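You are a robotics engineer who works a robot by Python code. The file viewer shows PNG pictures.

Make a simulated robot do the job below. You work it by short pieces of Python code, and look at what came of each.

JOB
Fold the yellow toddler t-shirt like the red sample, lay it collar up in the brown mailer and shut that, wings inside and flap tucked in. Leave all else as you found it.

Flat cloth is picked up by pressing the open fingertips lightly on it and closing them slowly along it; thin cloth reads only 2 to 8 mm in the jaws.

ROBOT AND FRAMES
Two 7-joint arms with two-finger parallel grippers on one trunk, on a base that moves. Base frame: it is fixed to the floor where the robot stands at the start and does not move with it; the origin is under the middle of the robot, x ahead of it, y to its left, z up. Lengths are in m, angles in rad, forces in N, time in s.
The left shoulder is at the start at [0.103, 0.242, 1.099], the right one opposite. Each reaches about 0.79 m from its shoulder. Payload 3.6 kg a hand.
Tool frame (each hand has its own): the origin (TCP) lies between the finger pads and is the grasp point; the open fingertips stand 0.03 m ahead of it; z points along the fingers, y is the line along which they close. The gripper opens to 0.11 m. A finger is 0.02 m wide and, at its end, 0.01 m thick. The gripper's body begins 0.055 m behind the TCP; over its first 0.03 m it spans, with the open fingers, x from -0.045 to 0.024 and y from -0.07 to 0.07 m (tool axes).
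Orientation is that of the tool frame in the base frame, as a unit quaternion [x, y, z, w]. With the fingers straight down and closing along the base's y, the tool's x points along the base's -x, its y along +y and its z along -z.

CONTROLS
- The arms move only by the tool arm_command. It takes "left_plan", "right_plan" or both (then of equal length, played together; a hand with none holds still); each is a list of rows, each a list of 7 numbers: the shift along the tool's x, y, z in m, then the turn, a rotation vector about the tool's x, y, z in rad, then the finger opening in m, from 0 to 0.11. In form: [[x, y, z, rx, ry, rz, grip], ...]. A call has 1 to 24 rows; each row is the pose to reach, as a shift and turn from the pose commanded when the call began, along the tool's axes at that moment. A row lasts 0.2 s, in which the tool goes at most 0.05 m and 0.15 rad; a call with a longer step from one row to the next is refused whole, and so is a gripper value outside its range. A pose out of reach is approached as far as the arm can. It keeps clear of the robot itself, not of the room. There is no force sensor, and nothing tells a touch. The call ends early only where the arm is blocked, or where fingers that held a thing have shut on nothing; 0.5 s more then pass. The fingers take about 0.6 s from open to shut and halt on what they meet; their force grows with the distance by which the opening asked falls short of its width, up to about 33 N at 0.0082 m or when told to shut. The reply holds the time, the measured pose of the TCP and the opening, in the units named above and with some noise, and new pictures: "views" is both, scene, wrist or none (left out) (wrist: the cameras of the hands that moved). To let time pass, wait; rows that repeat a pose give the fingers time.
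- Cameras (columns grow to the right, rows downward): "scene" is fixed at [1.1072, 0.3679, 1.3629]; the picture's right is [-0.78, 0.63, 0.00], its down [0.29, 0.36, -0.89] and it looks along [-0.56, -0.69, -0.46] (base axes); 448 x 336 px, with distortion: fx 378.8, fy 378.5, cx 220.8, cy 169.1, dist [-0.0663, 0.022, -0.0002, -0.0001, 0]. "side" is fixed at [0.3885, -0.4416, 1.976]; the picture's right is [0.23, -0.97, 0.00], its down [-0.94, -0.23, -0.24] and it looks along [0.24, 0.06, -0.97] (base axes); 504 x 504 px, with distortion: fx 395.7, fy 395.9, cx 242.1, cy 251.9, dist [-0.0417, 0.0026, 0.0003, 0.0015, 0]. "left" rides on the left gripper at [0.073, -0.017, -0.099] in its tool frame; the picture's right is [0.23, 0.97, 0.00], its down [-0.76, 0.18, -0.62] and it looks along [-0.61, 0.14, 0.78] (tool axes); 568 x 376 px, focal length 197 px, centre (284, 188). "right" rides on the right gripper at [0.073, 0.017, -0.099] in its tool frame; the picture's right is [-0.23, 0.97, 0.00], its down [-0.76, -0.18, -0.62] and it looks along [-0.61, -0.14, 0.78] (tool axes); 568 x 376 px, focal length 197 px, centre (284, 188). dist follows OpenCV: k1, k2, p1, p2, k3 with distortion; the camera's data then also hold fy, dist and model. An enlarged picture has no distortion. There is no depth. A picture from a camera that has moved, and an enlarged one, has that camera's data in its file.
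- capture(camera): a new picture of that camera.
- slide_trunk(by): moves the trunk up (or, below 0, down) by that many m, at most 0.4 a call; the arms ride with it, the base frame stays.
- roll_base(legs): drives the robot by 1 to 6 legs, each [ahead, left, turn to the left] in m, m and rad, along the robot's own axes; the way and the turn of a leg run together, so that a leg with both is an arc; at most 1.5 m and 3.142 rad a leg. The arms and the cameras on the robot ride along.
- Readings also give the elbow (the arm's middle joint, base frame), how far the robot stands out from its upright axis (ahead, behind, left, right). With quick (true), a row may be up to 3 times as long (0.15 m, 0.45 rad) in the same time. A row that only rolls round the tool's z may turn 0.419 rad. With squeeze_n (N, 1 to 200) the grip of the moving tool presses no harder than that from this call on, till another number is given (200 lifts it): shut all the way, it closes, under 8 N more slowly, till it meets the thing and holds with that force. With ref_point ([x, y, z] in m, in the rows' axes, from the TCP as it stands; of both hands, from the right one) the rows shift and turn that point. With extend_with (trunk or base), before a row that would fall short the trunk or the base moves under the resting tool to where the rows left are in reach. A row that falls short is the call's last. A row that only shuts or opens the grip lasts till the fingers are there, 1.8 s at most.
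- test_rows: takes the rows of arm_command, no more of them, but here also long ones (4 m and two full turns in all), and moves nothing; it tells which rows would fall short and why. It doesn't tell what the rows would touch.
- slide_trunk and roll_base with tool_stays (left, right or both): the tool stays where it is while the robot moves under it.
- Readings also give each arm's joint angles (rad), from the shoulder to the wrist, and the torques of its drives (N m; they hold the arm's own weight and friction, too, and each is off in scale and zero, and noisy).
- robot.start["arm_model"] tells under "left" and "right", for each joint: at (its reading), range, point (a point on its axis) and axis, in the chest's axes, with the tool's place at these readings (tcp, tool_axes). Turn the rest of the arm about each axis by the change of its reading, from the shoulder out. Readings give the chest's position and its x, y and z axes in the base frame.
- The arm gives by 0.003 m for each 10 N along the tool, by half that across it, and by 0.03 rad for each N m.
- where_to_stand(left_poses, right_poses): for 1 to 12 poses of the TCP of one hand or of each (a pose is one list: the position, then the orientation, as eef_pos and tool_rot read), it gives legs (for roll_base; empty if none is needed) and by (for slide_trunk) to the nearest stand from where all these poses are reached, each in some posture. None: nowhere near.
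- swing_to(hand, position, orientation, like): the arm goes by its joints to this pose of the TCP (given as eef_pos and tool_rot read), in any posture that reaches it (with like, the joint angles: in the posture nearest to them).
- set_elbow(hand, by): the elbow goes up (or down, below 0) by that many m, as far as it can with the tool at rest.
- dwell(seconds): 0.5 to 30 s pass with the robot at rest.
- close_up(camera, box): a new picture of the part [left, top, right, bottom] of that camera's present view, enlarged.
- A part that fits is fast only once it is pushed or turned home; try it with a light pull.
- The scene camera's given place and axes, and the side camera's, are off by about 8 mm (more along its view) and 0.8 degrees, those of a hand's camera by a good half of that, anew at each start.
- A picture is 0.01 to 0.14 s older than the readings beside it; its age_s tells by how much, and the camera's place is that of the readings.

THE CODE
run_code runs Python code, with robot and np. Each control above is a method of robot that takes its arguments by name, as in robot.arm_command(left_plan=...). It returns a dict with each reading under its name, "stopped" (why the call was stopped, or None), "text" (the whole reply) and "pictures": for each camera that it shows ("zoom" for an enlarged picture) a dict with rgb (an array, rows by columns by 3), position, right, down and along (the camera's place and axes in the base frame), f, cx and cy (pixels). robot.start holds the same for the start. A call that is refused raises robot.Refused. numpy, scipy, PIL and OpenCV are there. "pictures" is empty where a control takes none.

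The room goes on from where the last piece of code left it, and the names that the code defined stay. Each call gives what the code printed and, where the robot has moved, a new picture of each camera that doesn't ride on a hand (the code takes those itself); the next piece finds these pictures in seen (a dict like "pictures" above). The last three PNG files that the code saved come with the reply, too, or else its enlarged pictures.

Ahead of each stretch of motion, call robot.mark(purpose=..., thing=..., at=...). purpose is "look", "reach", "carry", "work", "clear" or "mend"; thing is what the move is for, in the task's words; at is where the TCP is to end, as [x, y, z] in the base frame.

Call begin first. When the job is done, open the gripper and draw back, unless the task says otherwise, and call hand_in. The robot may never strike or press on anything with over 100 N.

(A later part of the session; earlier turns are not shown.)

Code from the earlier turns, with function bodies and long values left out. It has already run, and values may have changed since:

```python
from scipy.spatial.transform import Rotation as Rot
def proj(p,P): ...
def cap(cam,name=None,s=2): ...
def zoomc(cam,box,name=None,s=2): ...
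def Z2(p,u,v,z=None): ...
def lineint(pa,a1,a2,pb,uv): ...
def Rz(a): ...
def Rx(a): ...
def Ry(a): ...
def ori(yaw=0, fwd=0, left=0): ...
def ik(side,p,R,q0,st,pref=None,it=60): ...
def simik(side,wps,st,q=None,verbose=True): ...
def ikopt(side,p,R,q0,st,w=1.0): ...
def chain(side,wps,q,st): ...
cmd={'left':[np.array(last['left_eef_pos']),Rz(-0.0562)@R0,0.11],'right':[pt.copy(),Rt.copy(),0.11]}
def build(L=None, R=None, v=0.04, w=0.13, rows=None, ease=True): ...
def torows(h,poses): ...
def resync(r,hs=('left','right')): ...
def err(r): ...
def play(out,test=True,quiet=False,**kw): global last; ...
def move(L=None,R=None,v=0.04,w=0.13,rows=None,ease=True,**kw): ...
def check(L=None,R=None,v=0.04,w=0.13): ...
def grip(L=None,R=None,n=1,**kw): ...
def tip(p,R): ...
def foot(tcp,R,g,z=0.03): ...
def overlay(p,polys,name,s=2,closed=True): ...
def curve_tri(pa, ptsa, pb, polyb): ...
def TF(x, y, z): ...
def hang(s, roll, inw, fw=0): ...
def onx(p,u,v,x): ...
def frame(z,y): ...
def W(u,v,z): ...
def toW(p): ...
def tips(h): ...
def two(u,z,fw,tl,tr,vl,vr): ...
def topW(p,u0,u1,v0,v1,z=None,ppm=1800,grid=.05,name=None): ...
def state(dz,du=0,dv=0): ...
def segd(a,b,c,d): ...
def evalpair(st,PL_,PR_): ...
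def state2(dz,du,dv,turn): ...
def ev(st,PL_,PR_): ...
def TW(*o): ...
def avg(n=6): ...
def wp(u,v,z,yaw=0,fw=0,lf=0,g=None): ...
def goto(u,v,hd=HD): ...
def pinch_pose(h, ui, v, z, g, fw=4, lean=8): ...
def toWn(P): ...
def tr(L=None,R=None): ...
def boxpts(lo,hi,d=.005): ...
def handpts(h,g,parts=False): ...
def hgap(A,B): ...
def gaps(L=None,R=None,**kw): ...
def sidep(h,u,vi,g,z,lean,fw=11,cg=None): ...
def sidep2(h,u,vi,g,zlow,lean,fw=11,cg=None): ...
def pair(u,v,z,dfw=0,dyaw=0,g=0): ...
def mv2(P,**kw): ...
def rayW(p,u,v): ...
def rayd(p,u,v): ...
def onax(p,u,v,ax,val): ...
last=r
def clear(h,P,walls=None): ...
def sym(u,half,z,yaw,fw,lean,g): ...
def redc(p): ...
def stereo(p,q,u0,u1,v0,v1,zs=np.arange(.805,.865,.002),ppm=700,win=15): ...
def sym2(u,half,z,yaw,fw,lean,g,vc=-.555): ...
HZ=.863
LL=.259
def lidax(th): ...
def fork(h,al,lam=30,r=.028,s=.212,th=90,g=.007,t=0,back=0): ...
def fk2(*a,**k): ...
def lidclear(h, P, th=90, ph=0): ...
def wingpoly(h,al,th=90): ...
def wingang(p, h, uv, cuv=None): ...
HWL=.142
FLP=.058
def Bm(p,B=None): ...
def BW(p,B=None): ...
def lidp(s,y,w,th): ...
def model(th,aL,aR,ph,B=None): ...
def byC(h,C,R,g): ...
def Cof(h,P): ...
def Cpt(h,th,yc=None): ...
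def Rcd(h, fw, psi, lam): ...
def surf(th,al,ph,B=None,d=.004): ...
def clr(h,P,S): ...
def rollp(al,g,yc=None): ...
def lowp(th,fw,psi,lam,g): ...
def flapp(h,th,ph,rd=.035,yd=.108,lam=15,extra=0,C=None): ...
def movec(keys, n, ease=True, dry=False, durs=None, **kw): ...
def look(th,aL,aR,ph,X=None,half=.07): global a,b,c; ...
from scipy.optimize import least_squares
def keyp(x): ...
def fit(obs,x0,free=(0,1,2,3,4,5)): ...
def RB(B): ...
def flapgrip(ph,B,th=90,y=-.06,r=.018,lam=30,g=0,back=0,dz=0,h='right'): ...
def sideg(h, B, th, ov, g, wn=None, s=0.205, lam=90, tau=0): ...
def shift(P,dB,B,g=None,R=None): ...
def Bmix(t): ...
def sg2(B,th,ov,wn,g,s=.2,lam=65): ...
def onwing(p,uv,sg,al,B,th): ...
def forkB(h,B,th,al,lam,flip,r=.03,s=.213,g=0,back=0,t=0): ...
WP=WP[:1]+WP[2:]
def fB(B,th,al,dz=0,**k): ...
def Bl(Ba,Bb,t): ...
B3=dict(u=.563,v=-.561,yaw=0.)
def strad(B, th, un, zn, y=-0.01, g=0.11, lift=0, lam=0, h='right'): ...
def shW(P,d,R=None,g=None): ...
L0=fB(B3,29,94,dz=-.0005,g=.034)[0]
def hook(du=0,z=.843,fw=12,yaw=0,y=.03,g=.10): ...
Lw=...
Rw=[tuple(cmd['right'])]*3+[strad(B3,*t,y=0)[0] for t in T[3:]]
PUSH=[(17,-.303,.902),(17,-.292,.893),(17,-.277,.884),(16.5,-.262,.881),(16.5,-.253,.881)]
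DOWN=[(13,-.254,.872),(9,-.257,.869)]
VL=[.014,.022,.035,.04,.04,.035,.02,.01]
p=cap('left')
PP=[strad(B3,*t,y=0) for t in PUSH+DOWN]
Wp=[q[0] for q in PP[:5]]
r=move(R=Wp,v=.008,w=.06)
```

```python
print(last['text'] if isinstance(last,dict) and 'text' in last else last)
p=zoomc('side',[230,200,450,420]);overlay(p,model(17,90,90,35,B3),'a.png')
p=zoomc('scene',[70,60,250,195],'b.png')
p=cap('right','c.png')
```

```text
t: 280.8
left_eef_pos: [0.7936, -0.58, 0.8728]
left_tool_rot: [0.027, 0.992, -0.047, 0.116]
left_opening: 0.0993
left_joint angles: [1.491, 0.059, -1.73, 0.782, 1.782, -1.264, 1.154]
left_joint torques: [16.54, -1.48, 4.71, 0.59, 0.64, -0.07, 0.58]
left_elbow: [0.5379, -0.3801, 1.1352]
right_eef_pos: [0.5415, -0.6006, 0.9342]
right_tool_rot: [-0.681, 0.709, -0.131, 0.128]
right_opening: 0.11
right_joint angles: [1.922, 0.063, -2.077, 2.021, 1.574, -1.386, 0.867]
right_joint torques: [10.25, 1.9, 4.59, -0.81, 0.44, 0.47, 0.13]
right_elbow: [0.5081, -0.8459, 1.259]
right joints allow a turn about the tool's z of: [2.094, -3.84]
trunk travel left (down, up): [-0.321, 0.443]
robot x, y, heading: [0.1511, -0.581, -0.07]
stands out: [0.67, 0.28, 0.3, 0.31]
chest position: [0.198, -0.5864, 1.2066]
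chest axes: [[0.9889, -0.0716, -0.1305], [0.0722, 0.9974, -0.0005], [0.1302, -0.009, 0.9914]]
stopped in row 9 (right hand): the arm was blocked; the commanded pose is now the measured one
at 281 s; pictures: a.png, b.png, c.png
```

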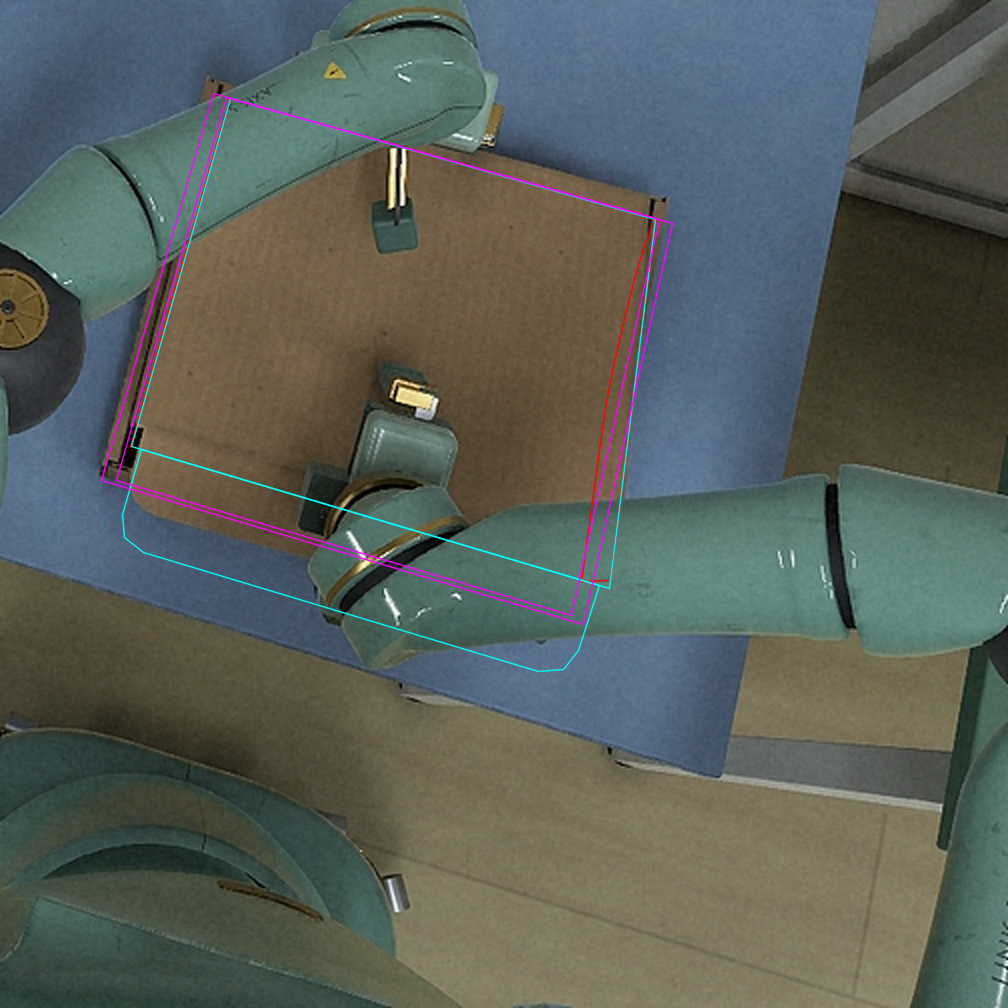

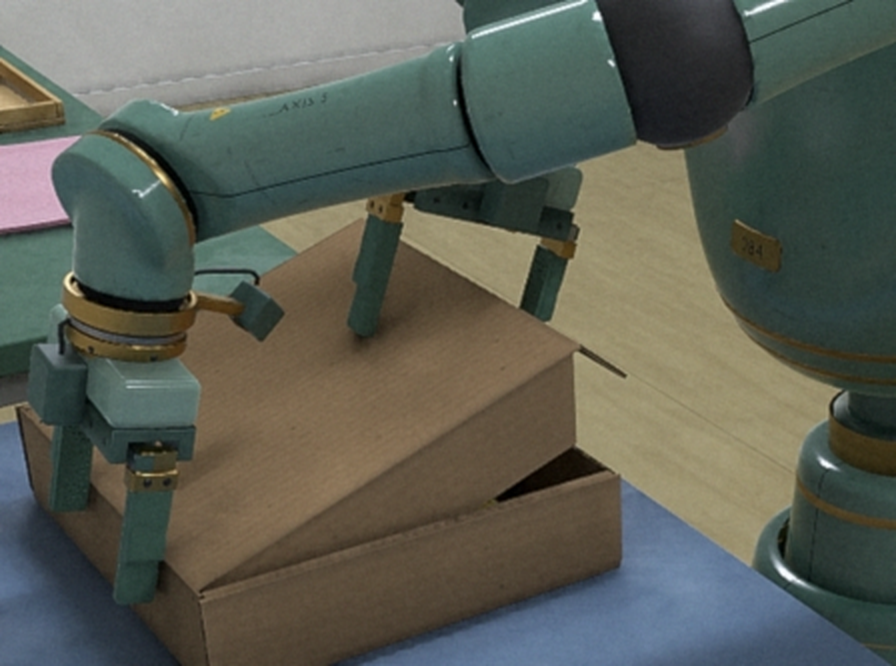

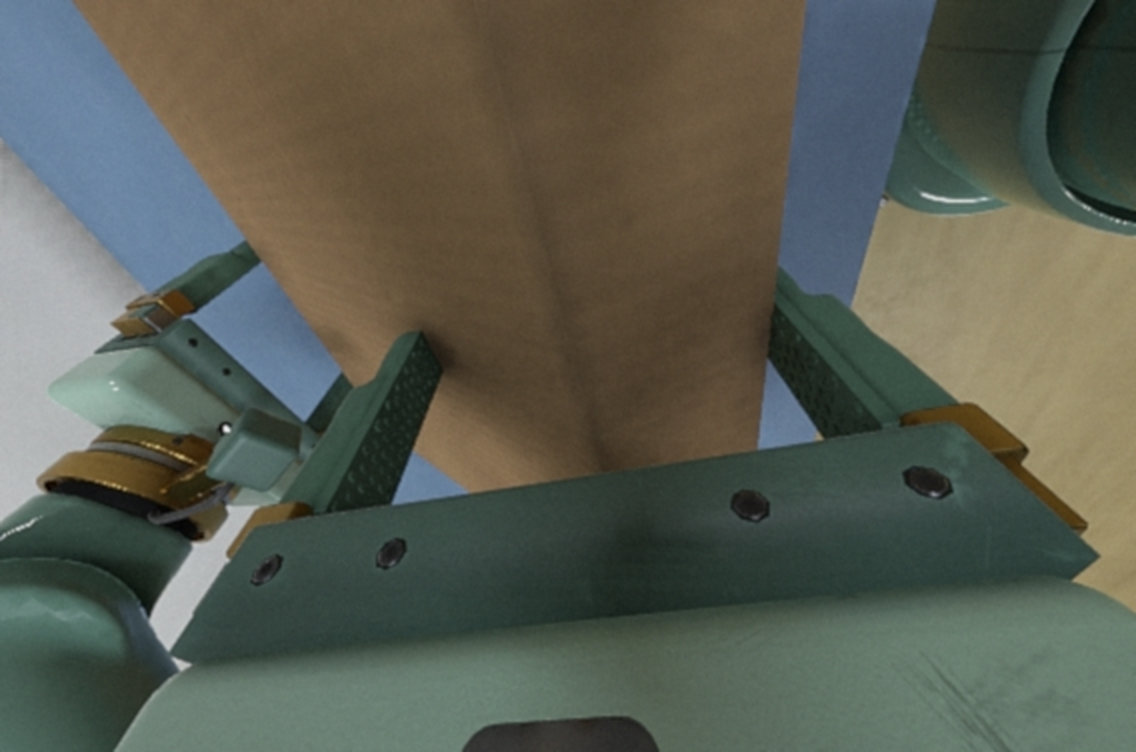

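```python
resync(last)
p1=zoomc('scene',[150,110,220,162.5],'a.png')
p2=zoomc('side',[235,270,319,354],'b.png')
p3=cap('left','c.png')
for h in('left','right'):
    P,R,g=cmd[h]
    for sg in(1,-1):
        print(h,sg,toW(P+R@np.array([0,sg*g/2,.03])))
```

```text
left 1 [ 0.5909 -0.4756  0.8394]
left -1 [ 0.5903 -0.5752  0.8481]
right 1 [ 0.2927 -0.5589  0.8864]
right -1 [ 0.3953 -0.557   0.926 ]
at 281 s; pictures: a.png, b.png, c.png
```

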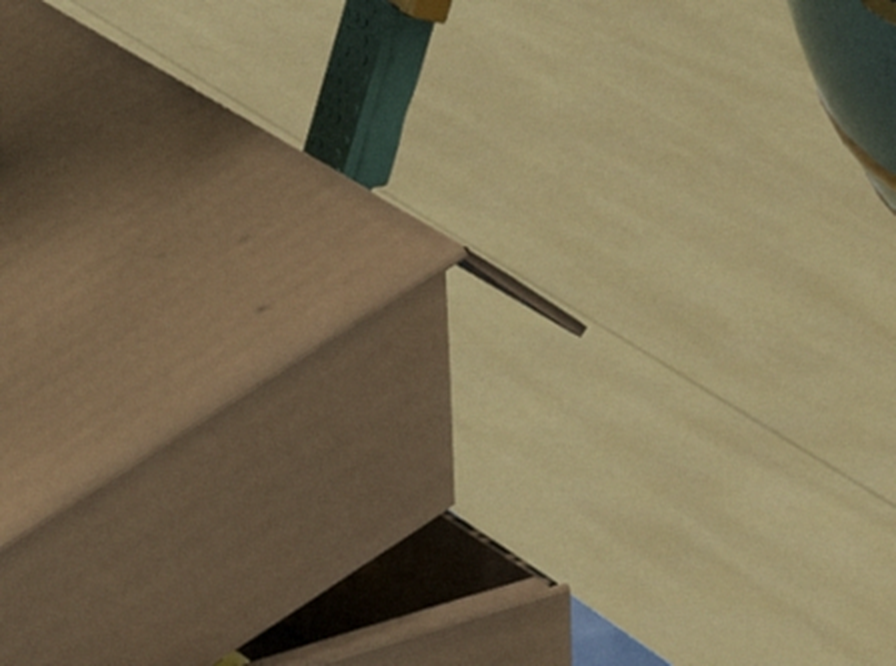

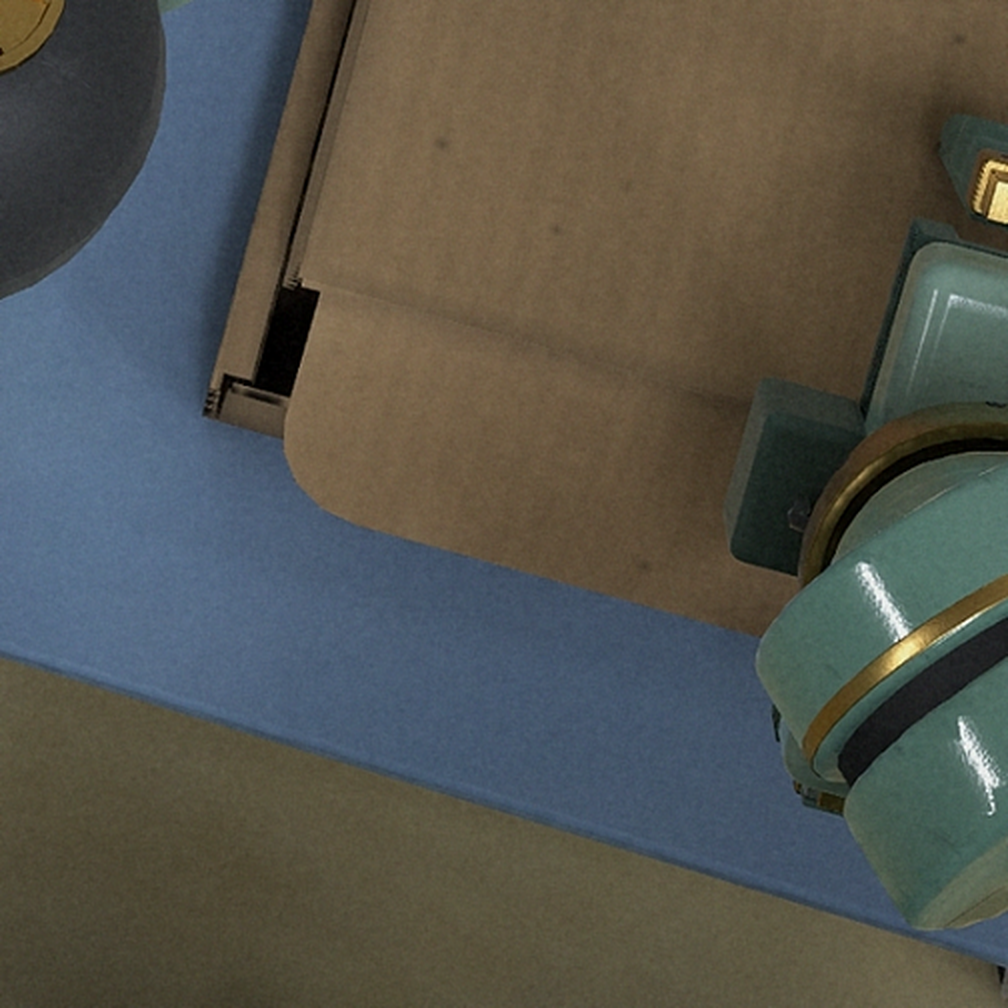

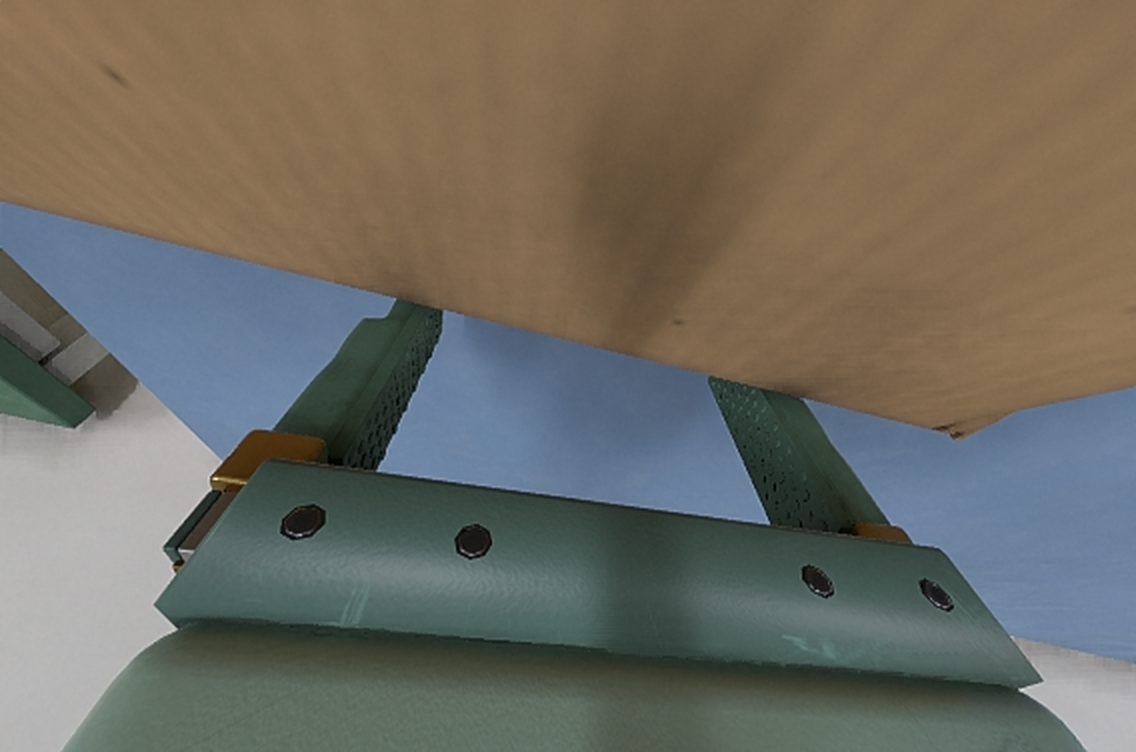

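```python
ps=zoomc('side',[230,200,450,420]); pc=zoomc('scene',[70,60,250,195])
def kp(x):
    B=dict(u=x[0],v=x[1],yaw=x[2]);th,ph=x[3],np.radians(x[4])
    K=dict(bl=(0,.153,.864),br=(0,-.153,.864),fl=(-x[5],.153,.864),ll=lidp(LL,HWL,0,th),lr=lidp(LL,-HWL,0,th),
      ft=lidp(LL+FLP*np.cos(ph),.12,FLP*np.sin(ph),th))
    return {k:BW(np.array(v),B) for k,v in K.items()}
obs=[(ps,'bl',(208,76)),(ps,'br',(667,198)),(p2,'fl',(203,416)),(p2,'ll',(297,284)),(p2,'ft',(360,528)),
     (p1,'fl',(570,586)),(p1,'ll',(456,260)),(p1,'ft',(585,331)),(pc,'bl',(204,597)),(pc,'br',(16,406)),(pc,'lr',(361,219))]
def f(x):
    K=kp(x);return np.concatenate([(proj(p,K[k])-np.array(uv)/2)/p['f']*np.linalg.norm(K[k]-p['position'])*1000 for p,k,uv in obs])
s=least_squares(f,[.575,-.56,0,19,55,.2635]);print(s.x.round(4),f(s.x).round(1))
x=s.x;B4=dict(u=x[0],v=x[1],yaw=x[2])
overlay(cap('right'),model(x[3],90,90,x[4],B4)[2:4],'c.png')
overlay(pc,model(x[3],90,90,x[4],B4),'b.png');overlay(ps,model(x[3],90,90,x[4],B4),'a.png')
def toB(P,B): return (toW(P)-np.array([B['u'],B['v'],0]))@Rz(np.radians(B['yaw']))
P,R,g=cmd['right']
for sg in(1,-1): print(toB(P+R@np.array([0,sg*g/2,.03]),B4))
ph=np.radians(x[4]);ft=lidp(LL+FLP*np.cos(ph),0,FLP*np.sin(ph),x[3]);print('flap tip',ft,'in tool',R.T@(BW(ft,B4)-P), 'crease',lidp(LL,0,0,x[3]))
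```

```text
[ 0.5753 -0.5557  1.2951 18.8043 57.4104  0.2675] [ 0.8  1.7  1.2  0.   3.1 -1.5  1.5 -0.5 -4.7 -0.6  2.4 -1.1  1.7 -0.7 -1.  -0.4  0.   1.3  0.4  0.9 -1.5  1.3]
[-0.28260608  0.00316378  0.8864    ]
[-0.17998935  0.00274428  0.926     ]
flap tip [-0.29050022  0.          0.91029552] in tool [0.0031581  0.05374356 0.00486838] crease [-0.24517586  0.          0.94648533]
at 281 s; pictures: c.png, b.png, a.png
```

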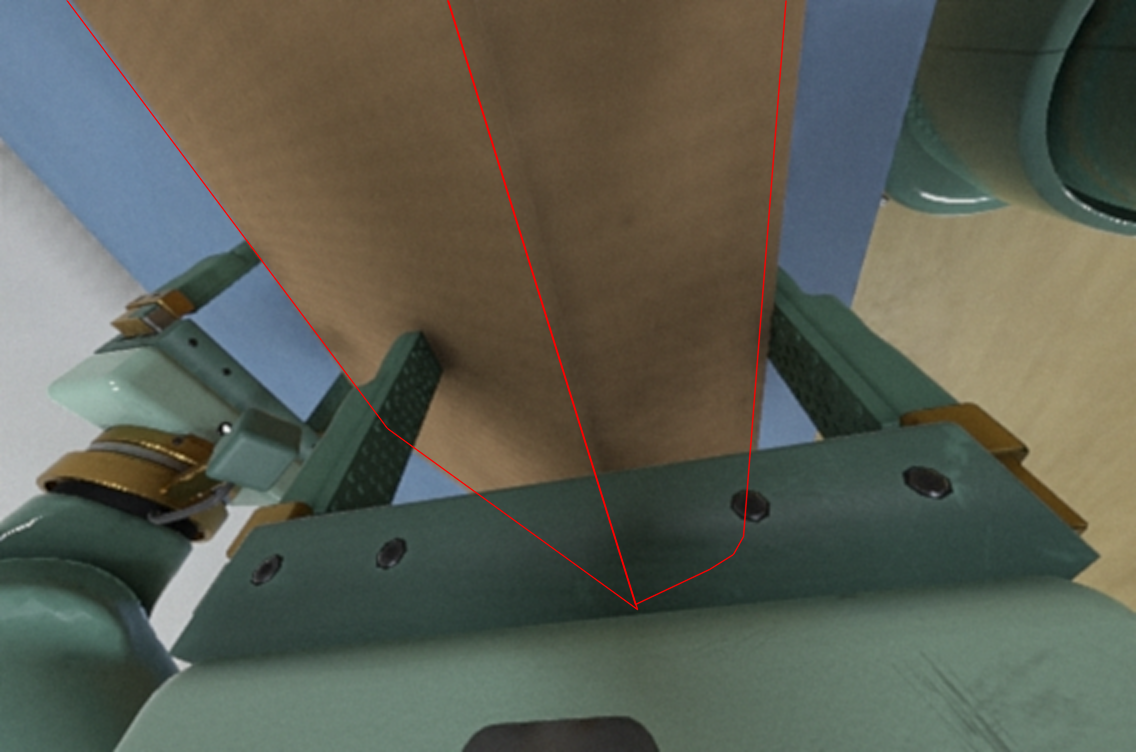

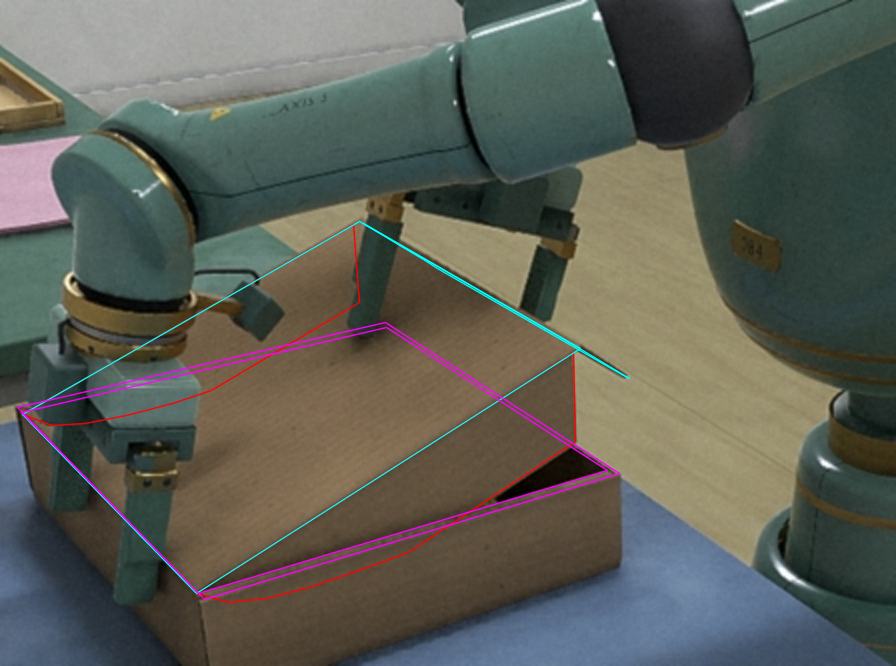

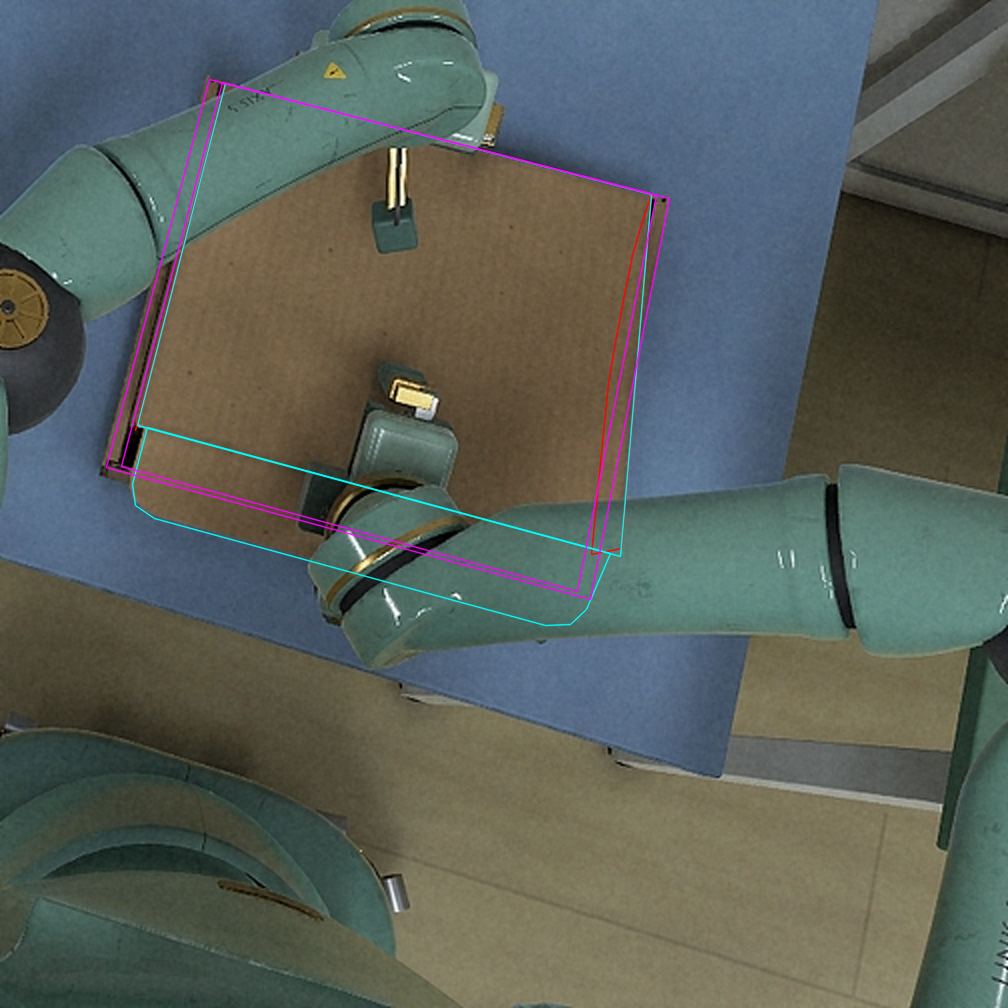

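```python
TH=18.8
REL=[(TH,-.296,.897),(TH,-.307,.915),(TH,-.308,.932),(TH,-.300,.941)]
PP=[strad(B4,*t,y=0.001,lift=.0005) for t in REL];print([q[1] for q in PP])
Wp=[q[0] for q in PP]
print(tr(R=Wp))
print([np.round(hgap(tuple(cmd['left']),w),3) for w in Wp])
robot.mark(purpose='mend',thing='flap of the brown mailer (ease off its stuck edge, fingertip over its face)',at=[float(x) for x in Wp[-1][0]])
r=move(R=Wp,v=.009,w=.06)
p=zoomc('side',[230,200,450,420]);overlay(p,model(TH,90,90,38,B4),'a.png')
p1=zoomc('scene',[130,90,230,165]);overlay(p1,model(TH,90,90,38,B4),'b.png')
p=cap('right','c.png')
```

```text
[np.float64(17.6), np.float64(9.2), np.float64(0.3), np.float64(-5.7)]
every row is in reach
[np.float64(0.068), np.float64(0.071), np.float64(0.064), np.float64(0.052)]
STOP stopped in row 9 (right hand): the arm was blocked; the commanded pose is now the measured one t: 283.2
left_eef_pos: [0.7927, -0.5802, 0.8721]
left_tool_rot: [0.027, 0.992, -0.047, 0.113]
left_opening: 0.1012
left_joint angles: [1.492, 0.059, -1.728, 0.782, 1.787, -1.271, 1.155]
left_joint torques: [18.94, -0.45, 5.08, -0.28, 0.03, 0.14, 0.13]
left_elbow: [0.5389, -0.3788, 1.134]
right_eef_pos: [0.5334, -0.6, 0.9836]
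right_tool_rot: [-0.697, 0.712, -0.054, 0.057]
right_opening: 0.11
right_joint angles: [2.018, 0.131, -1.969, 1.97, 1.953, -1.358, 0.571]
right_joint torques: [11.5, 1.54, 4.29, -0.64, 0.38, 0.05, 0.39]
right_elbow: [0.499, -0.8649, 1.2901]
right joints allow a turn about 
left at [ 0.7927 -0.5802  0.8721] d(mm) [-0.9 -0.2 -0.7] dR [ 0.     0.006 -0.   ] open 0.1012 q [ 1.49  0.06 -1.73  0.78  1.79 -1.27  1.16] tau [18.94, -0.45, 5.08, -0.28]
right at [ 0.5334 -0.6     0.9836] d(mm) [-7.9  2.5 18.3] dR [-0.002 -0.258  0.015] open 0.11 q [ 2.02  0.13 -1.97  1.97  1.95 -1.36  0.57] tau [11.5, 1.54, 4.29, -0.64]
at 283 s; pictures: scene, side, a.png, b.png, c.png
```

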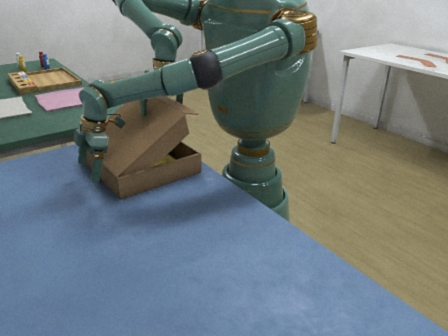

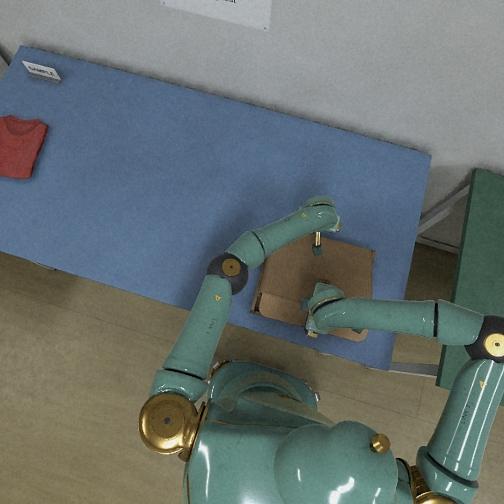

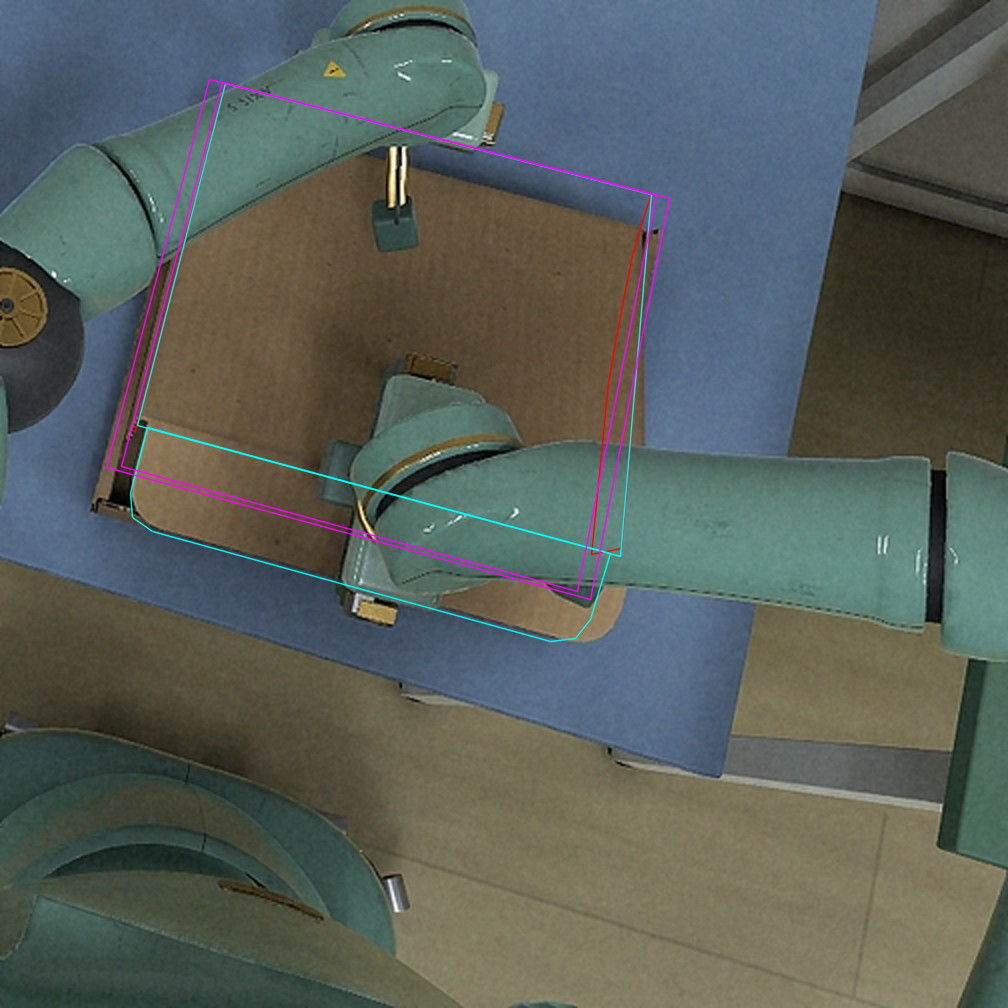

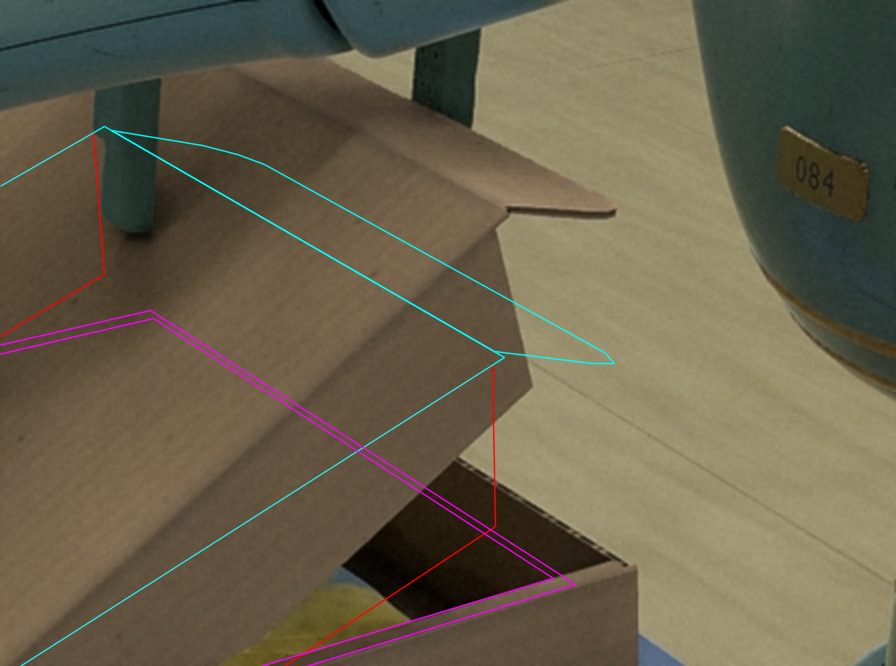

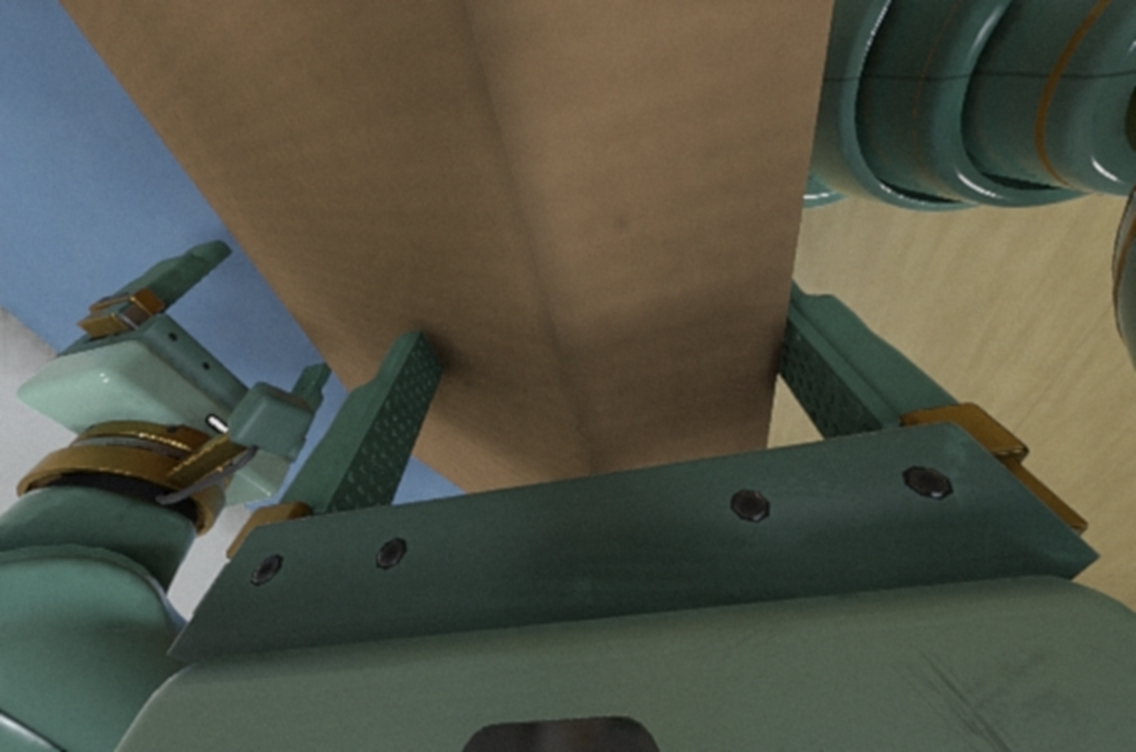

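```python
resync(last)
ps=zoomc('side',[230,200,450,420],'a.png'); pc=zoomc('scene',[70,60,250,195],'b.png'); p2=zoomc('side',[330,230,414,314],'c.png')
print(last['text'][600:])
```

```text
the tool's z of: [3.316, -3.84]
trunk travel left (down, up): [-0.321, 0.442]
robot x, y, heading: [0.1508, -0.5809, -0.07]
stands out: [0.67, 0.28, 0.3, 0.33]
chest position: [0.1984, -0.5868, 1.2057]
chest axes: [[0.9887, -0.0715, -0.1315], [0.0721, 0.9974, -0.0001], [0.1312, -0.0094, 0.9913]]
stopped in row 9 (right hand): the arm was blocked; the commanded pose is now the measured one
at 283 s; pictures: a.png, b.png, c.png
```

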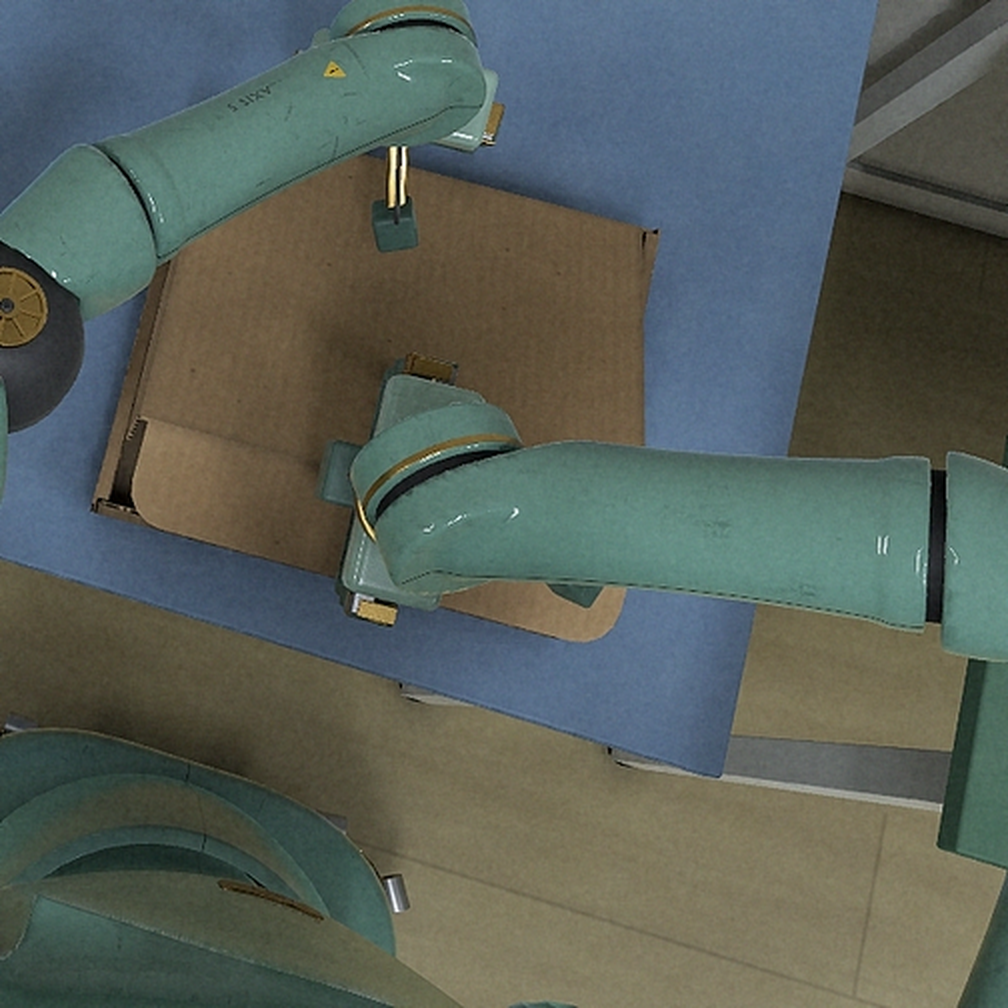

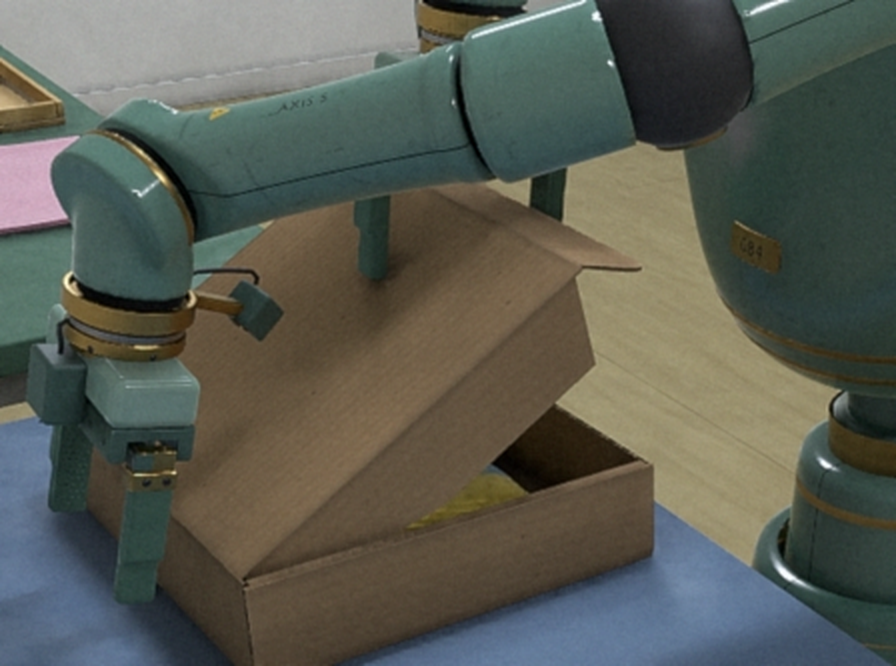

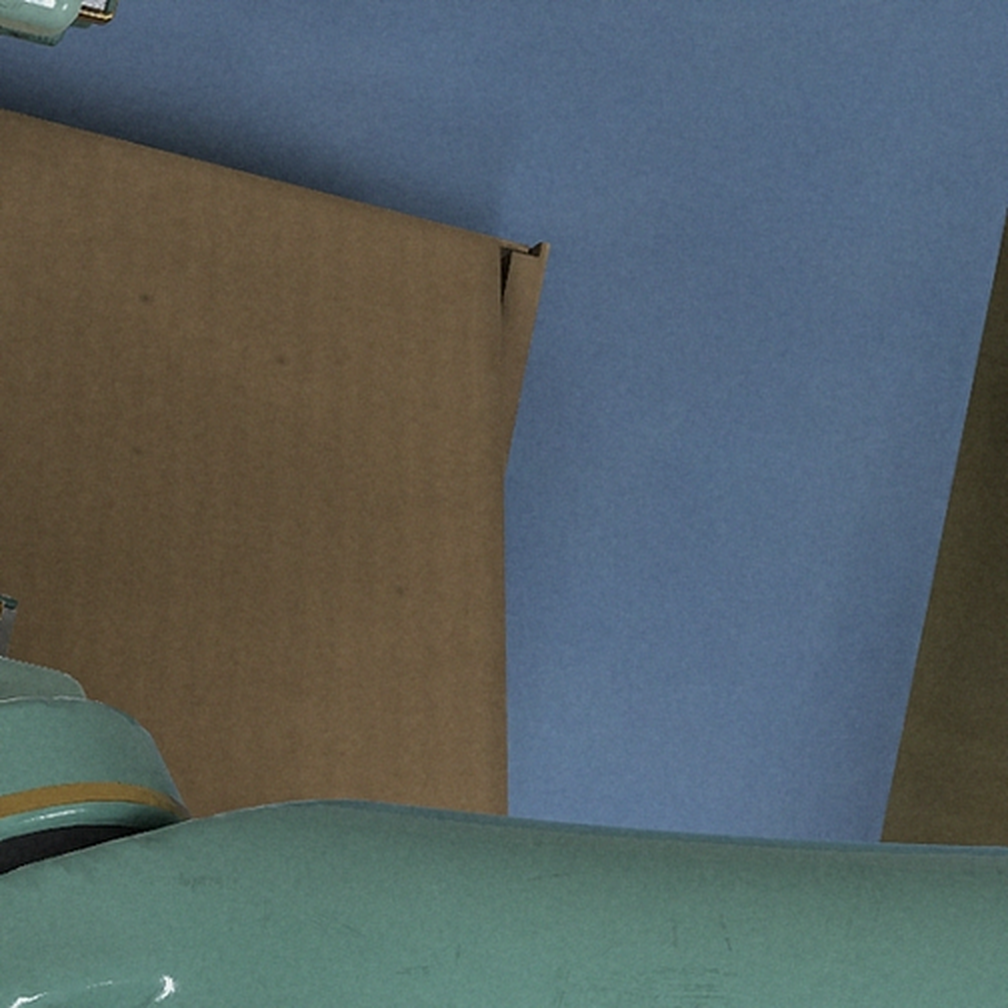

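```python
obs=[(ps,'br',(659,229)),(p2,'br',(550,243)),(ps,'fl',(91,511)),(ps,'ll',(141,417)),(ps,'ft',(160,529)),
     (pc,'fl',(653,463)),(pc,'ll',(581,268)),(pc,'ft',(640,268)),(pc,'bl',(247,586))]
def fitb(obs,x0):
    def f(x):
        K=kp(list(x)+[.2675]);return np.concatenate([(proj(p,K[k])-np.array(uv)/2)/p['f']*np.linalg.norm(K[k]-p['position'])*1000 for p,k,uv in obs])
    s=least_squares(f,x0);print(s.x.round(4),f(s.x).round(1));return s.x
x=fitb(obs,[.55,-.56,0,27,50]);B5=dict(u=x[0],v=x[1],yaw=x[2])
overlay(cap('right'),model(x[3],90,90,x[4],B5)[2:4],'c.png')
overlay(pc,model(x[3],90,90,x[4],B5),'b.png');overlay(ps,model(x[3],90,90,x[4],B5),'a.png')
P,R,g=cmd['right']
for sg in(1,-1): print(toB(P+R@np.array([0,sg*g/2,.03]),B5))
ph=np.radians(x[4]);ft=lidp(LL+FLP*np.cos(ph),0,FLP*np.sin(ph),x[3]);print('flap tip',ft,'in tool',R.T@(BW(ft,B5)-P), 'crease',lidp(LL,0,0,x[3]))
C1=toB(P+R@np.array([0,-g/2,.03]),B5);es,en=lidax(x[3]);print('far s,w',(C1-[0,0,HZ])@es,(C1-[0,0,HZ])@en,'fw',np.degrees(np.arcsin((RB(B5).T@R[:,2])[0])))
print(WP)
```

```text
[ 0.5524 -0.5549  1.7571 30.4139 47.0586] [ 1.1 -0.1 -0.4  0.   3.   0.1  0.4 -0.1 -3.3 -0.6  1.9 -1.  -0.5  0.9 -0.9 -0.3  0.5  0.7]
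[-0.27693072  0.00362954  0.9454    ]
[-0.16835602  0.00440072  0.9626    ]
flap tip [-0.27892908  0.          0.97750349] in tool [ 0.0034543   0.05194349 -0.00207991] crease [-0.22335932  0.          0.9941168 ]
far s,w 0.19561050231145571 -0.0006651942898545889 fw 9.002522186849312
((0, 0), (0.0126, 0.0167), (0.031, 0.0274), (0.056, 0.0376), (0.087, 0.047), (0.114, 0.054), (0.235, 0.054), (0.254, 0))
at 283 s; pictures: c.png, b.png, a.png
```

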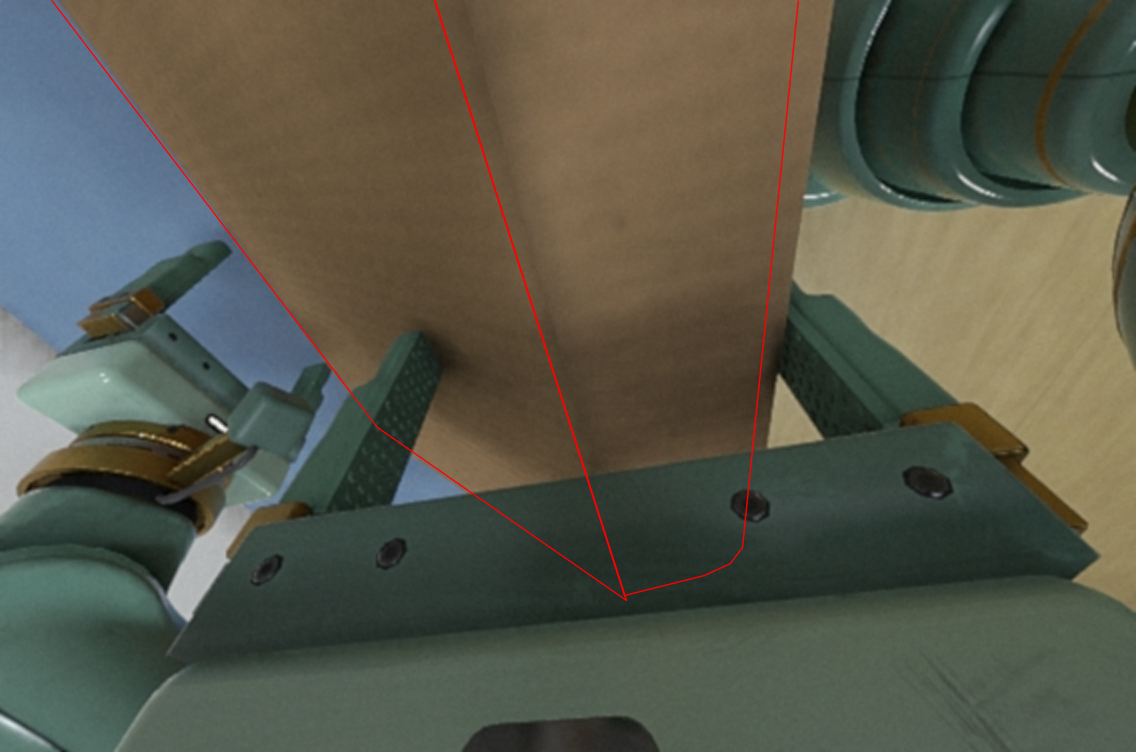

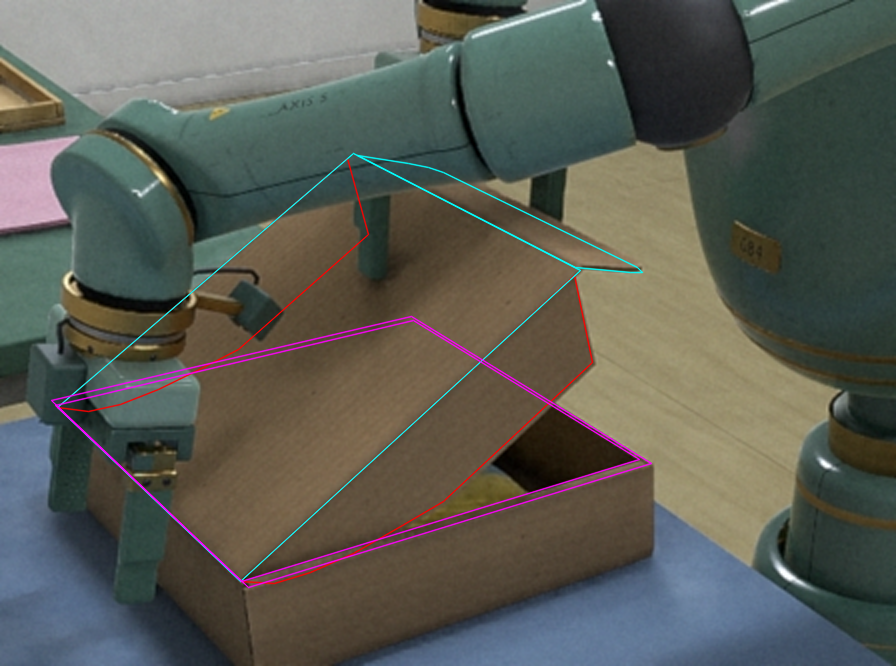

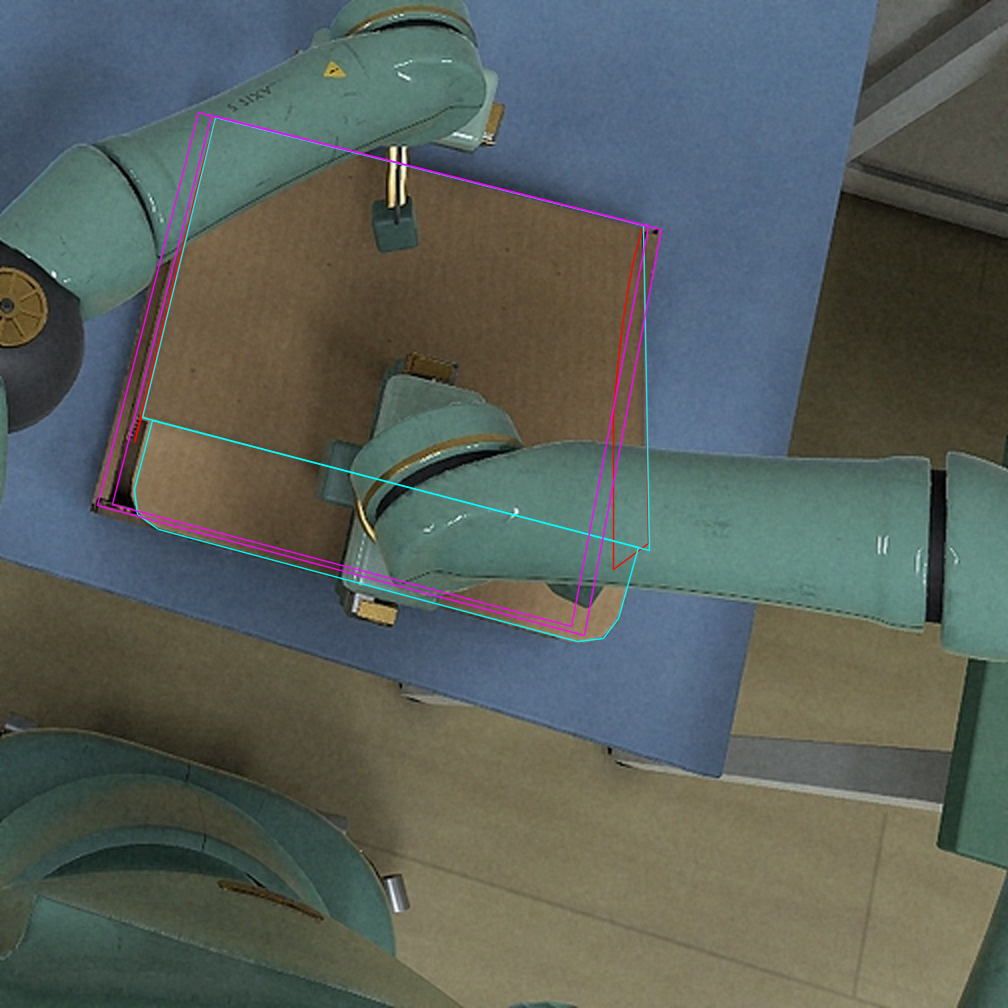

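```python
def rotB(pose,B,c,deg,d=(0,0,0)):
    # turn a pose about the box's y axis through c (box frame); deg>0 closes the lid / tilts fingers toward the hinge
    ax=RB(B)@np.array([0,-1,0]);Q=Rot.from_rotvec(ax*np.radians(deg)).as_matrix();C=BW(np.array(c,float),B)
    return (C+Q@(pose[0]-C)+RB(B)@np.array(d,float),Q@pose[1],pose[2])
def desc(pose,B):
    P,R,g=pose;a=[toB(P+R@np.array([0,sg*g/2,.03]),B) for sg in(1,-1)]
    return 'near',a[0][[0,2]].round(4),'far',a[1][[0,2]].round(4),'fw',round(float(np.degrees(np.arcsin((RB(B).T@R[:,2])[0]))),1)
R0=tuple(cmd['right'])
A=[rotB(R0,B5,(0,0,HZ),a) for a in(4.2,8.4,12.6)]
nc=toB(A[-1][0]+A[-1][1]@np.array([0,.055,-.002]),B5)
A+=[rotB(A[-1],B5,nc,1.5,(-.001,0,.001)),rotB(A[-1],B5,nc,2.5,(-.007,0,.004))]
for a in A: print(desc(a,B5))
Lh=[shW(tuple(cmd['left']),np.array([-.0205*k,0,0])) for k in(.2,.5,.85,1,1)]
print(toW(Lh[-1][0])-toW(cmd['left'][0]))
print(tr(L=Lh,R=A));print([np.round(hgap(l,a),3) for l,a in zip(Lh,A)])
```

```text
('near', array([-0.2822,  0.9249]), 'far', array([-0.1752,  0.95  ]), 'fw', 13.2)
('near', array([-0.286,  0.904]), 'far', array([-0.1811,  0.9369]), 'fw', 17.4)
('near', array([-0.2882,  0.883 ]), 'far', array([-0.186 ,  0.9235]), 'fw', 21.6)
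('near', array([-0.2884,  0.8843]), 'far', array([-0.1873,  0.9274]), 'fw', 23.1)
('near', array([-0.2939,  0.8875]), 'far', array([-0.1936,  0.9324]), 'fw', 24.1)
[-0.0205  0.      0.    ]
every row is in reach
[np.float64(0.065), np.float64(0.069), np.float64(0.071), np.float64(0.069), np.float64(0.075)]
at 283 s; pictures: scene, side
```

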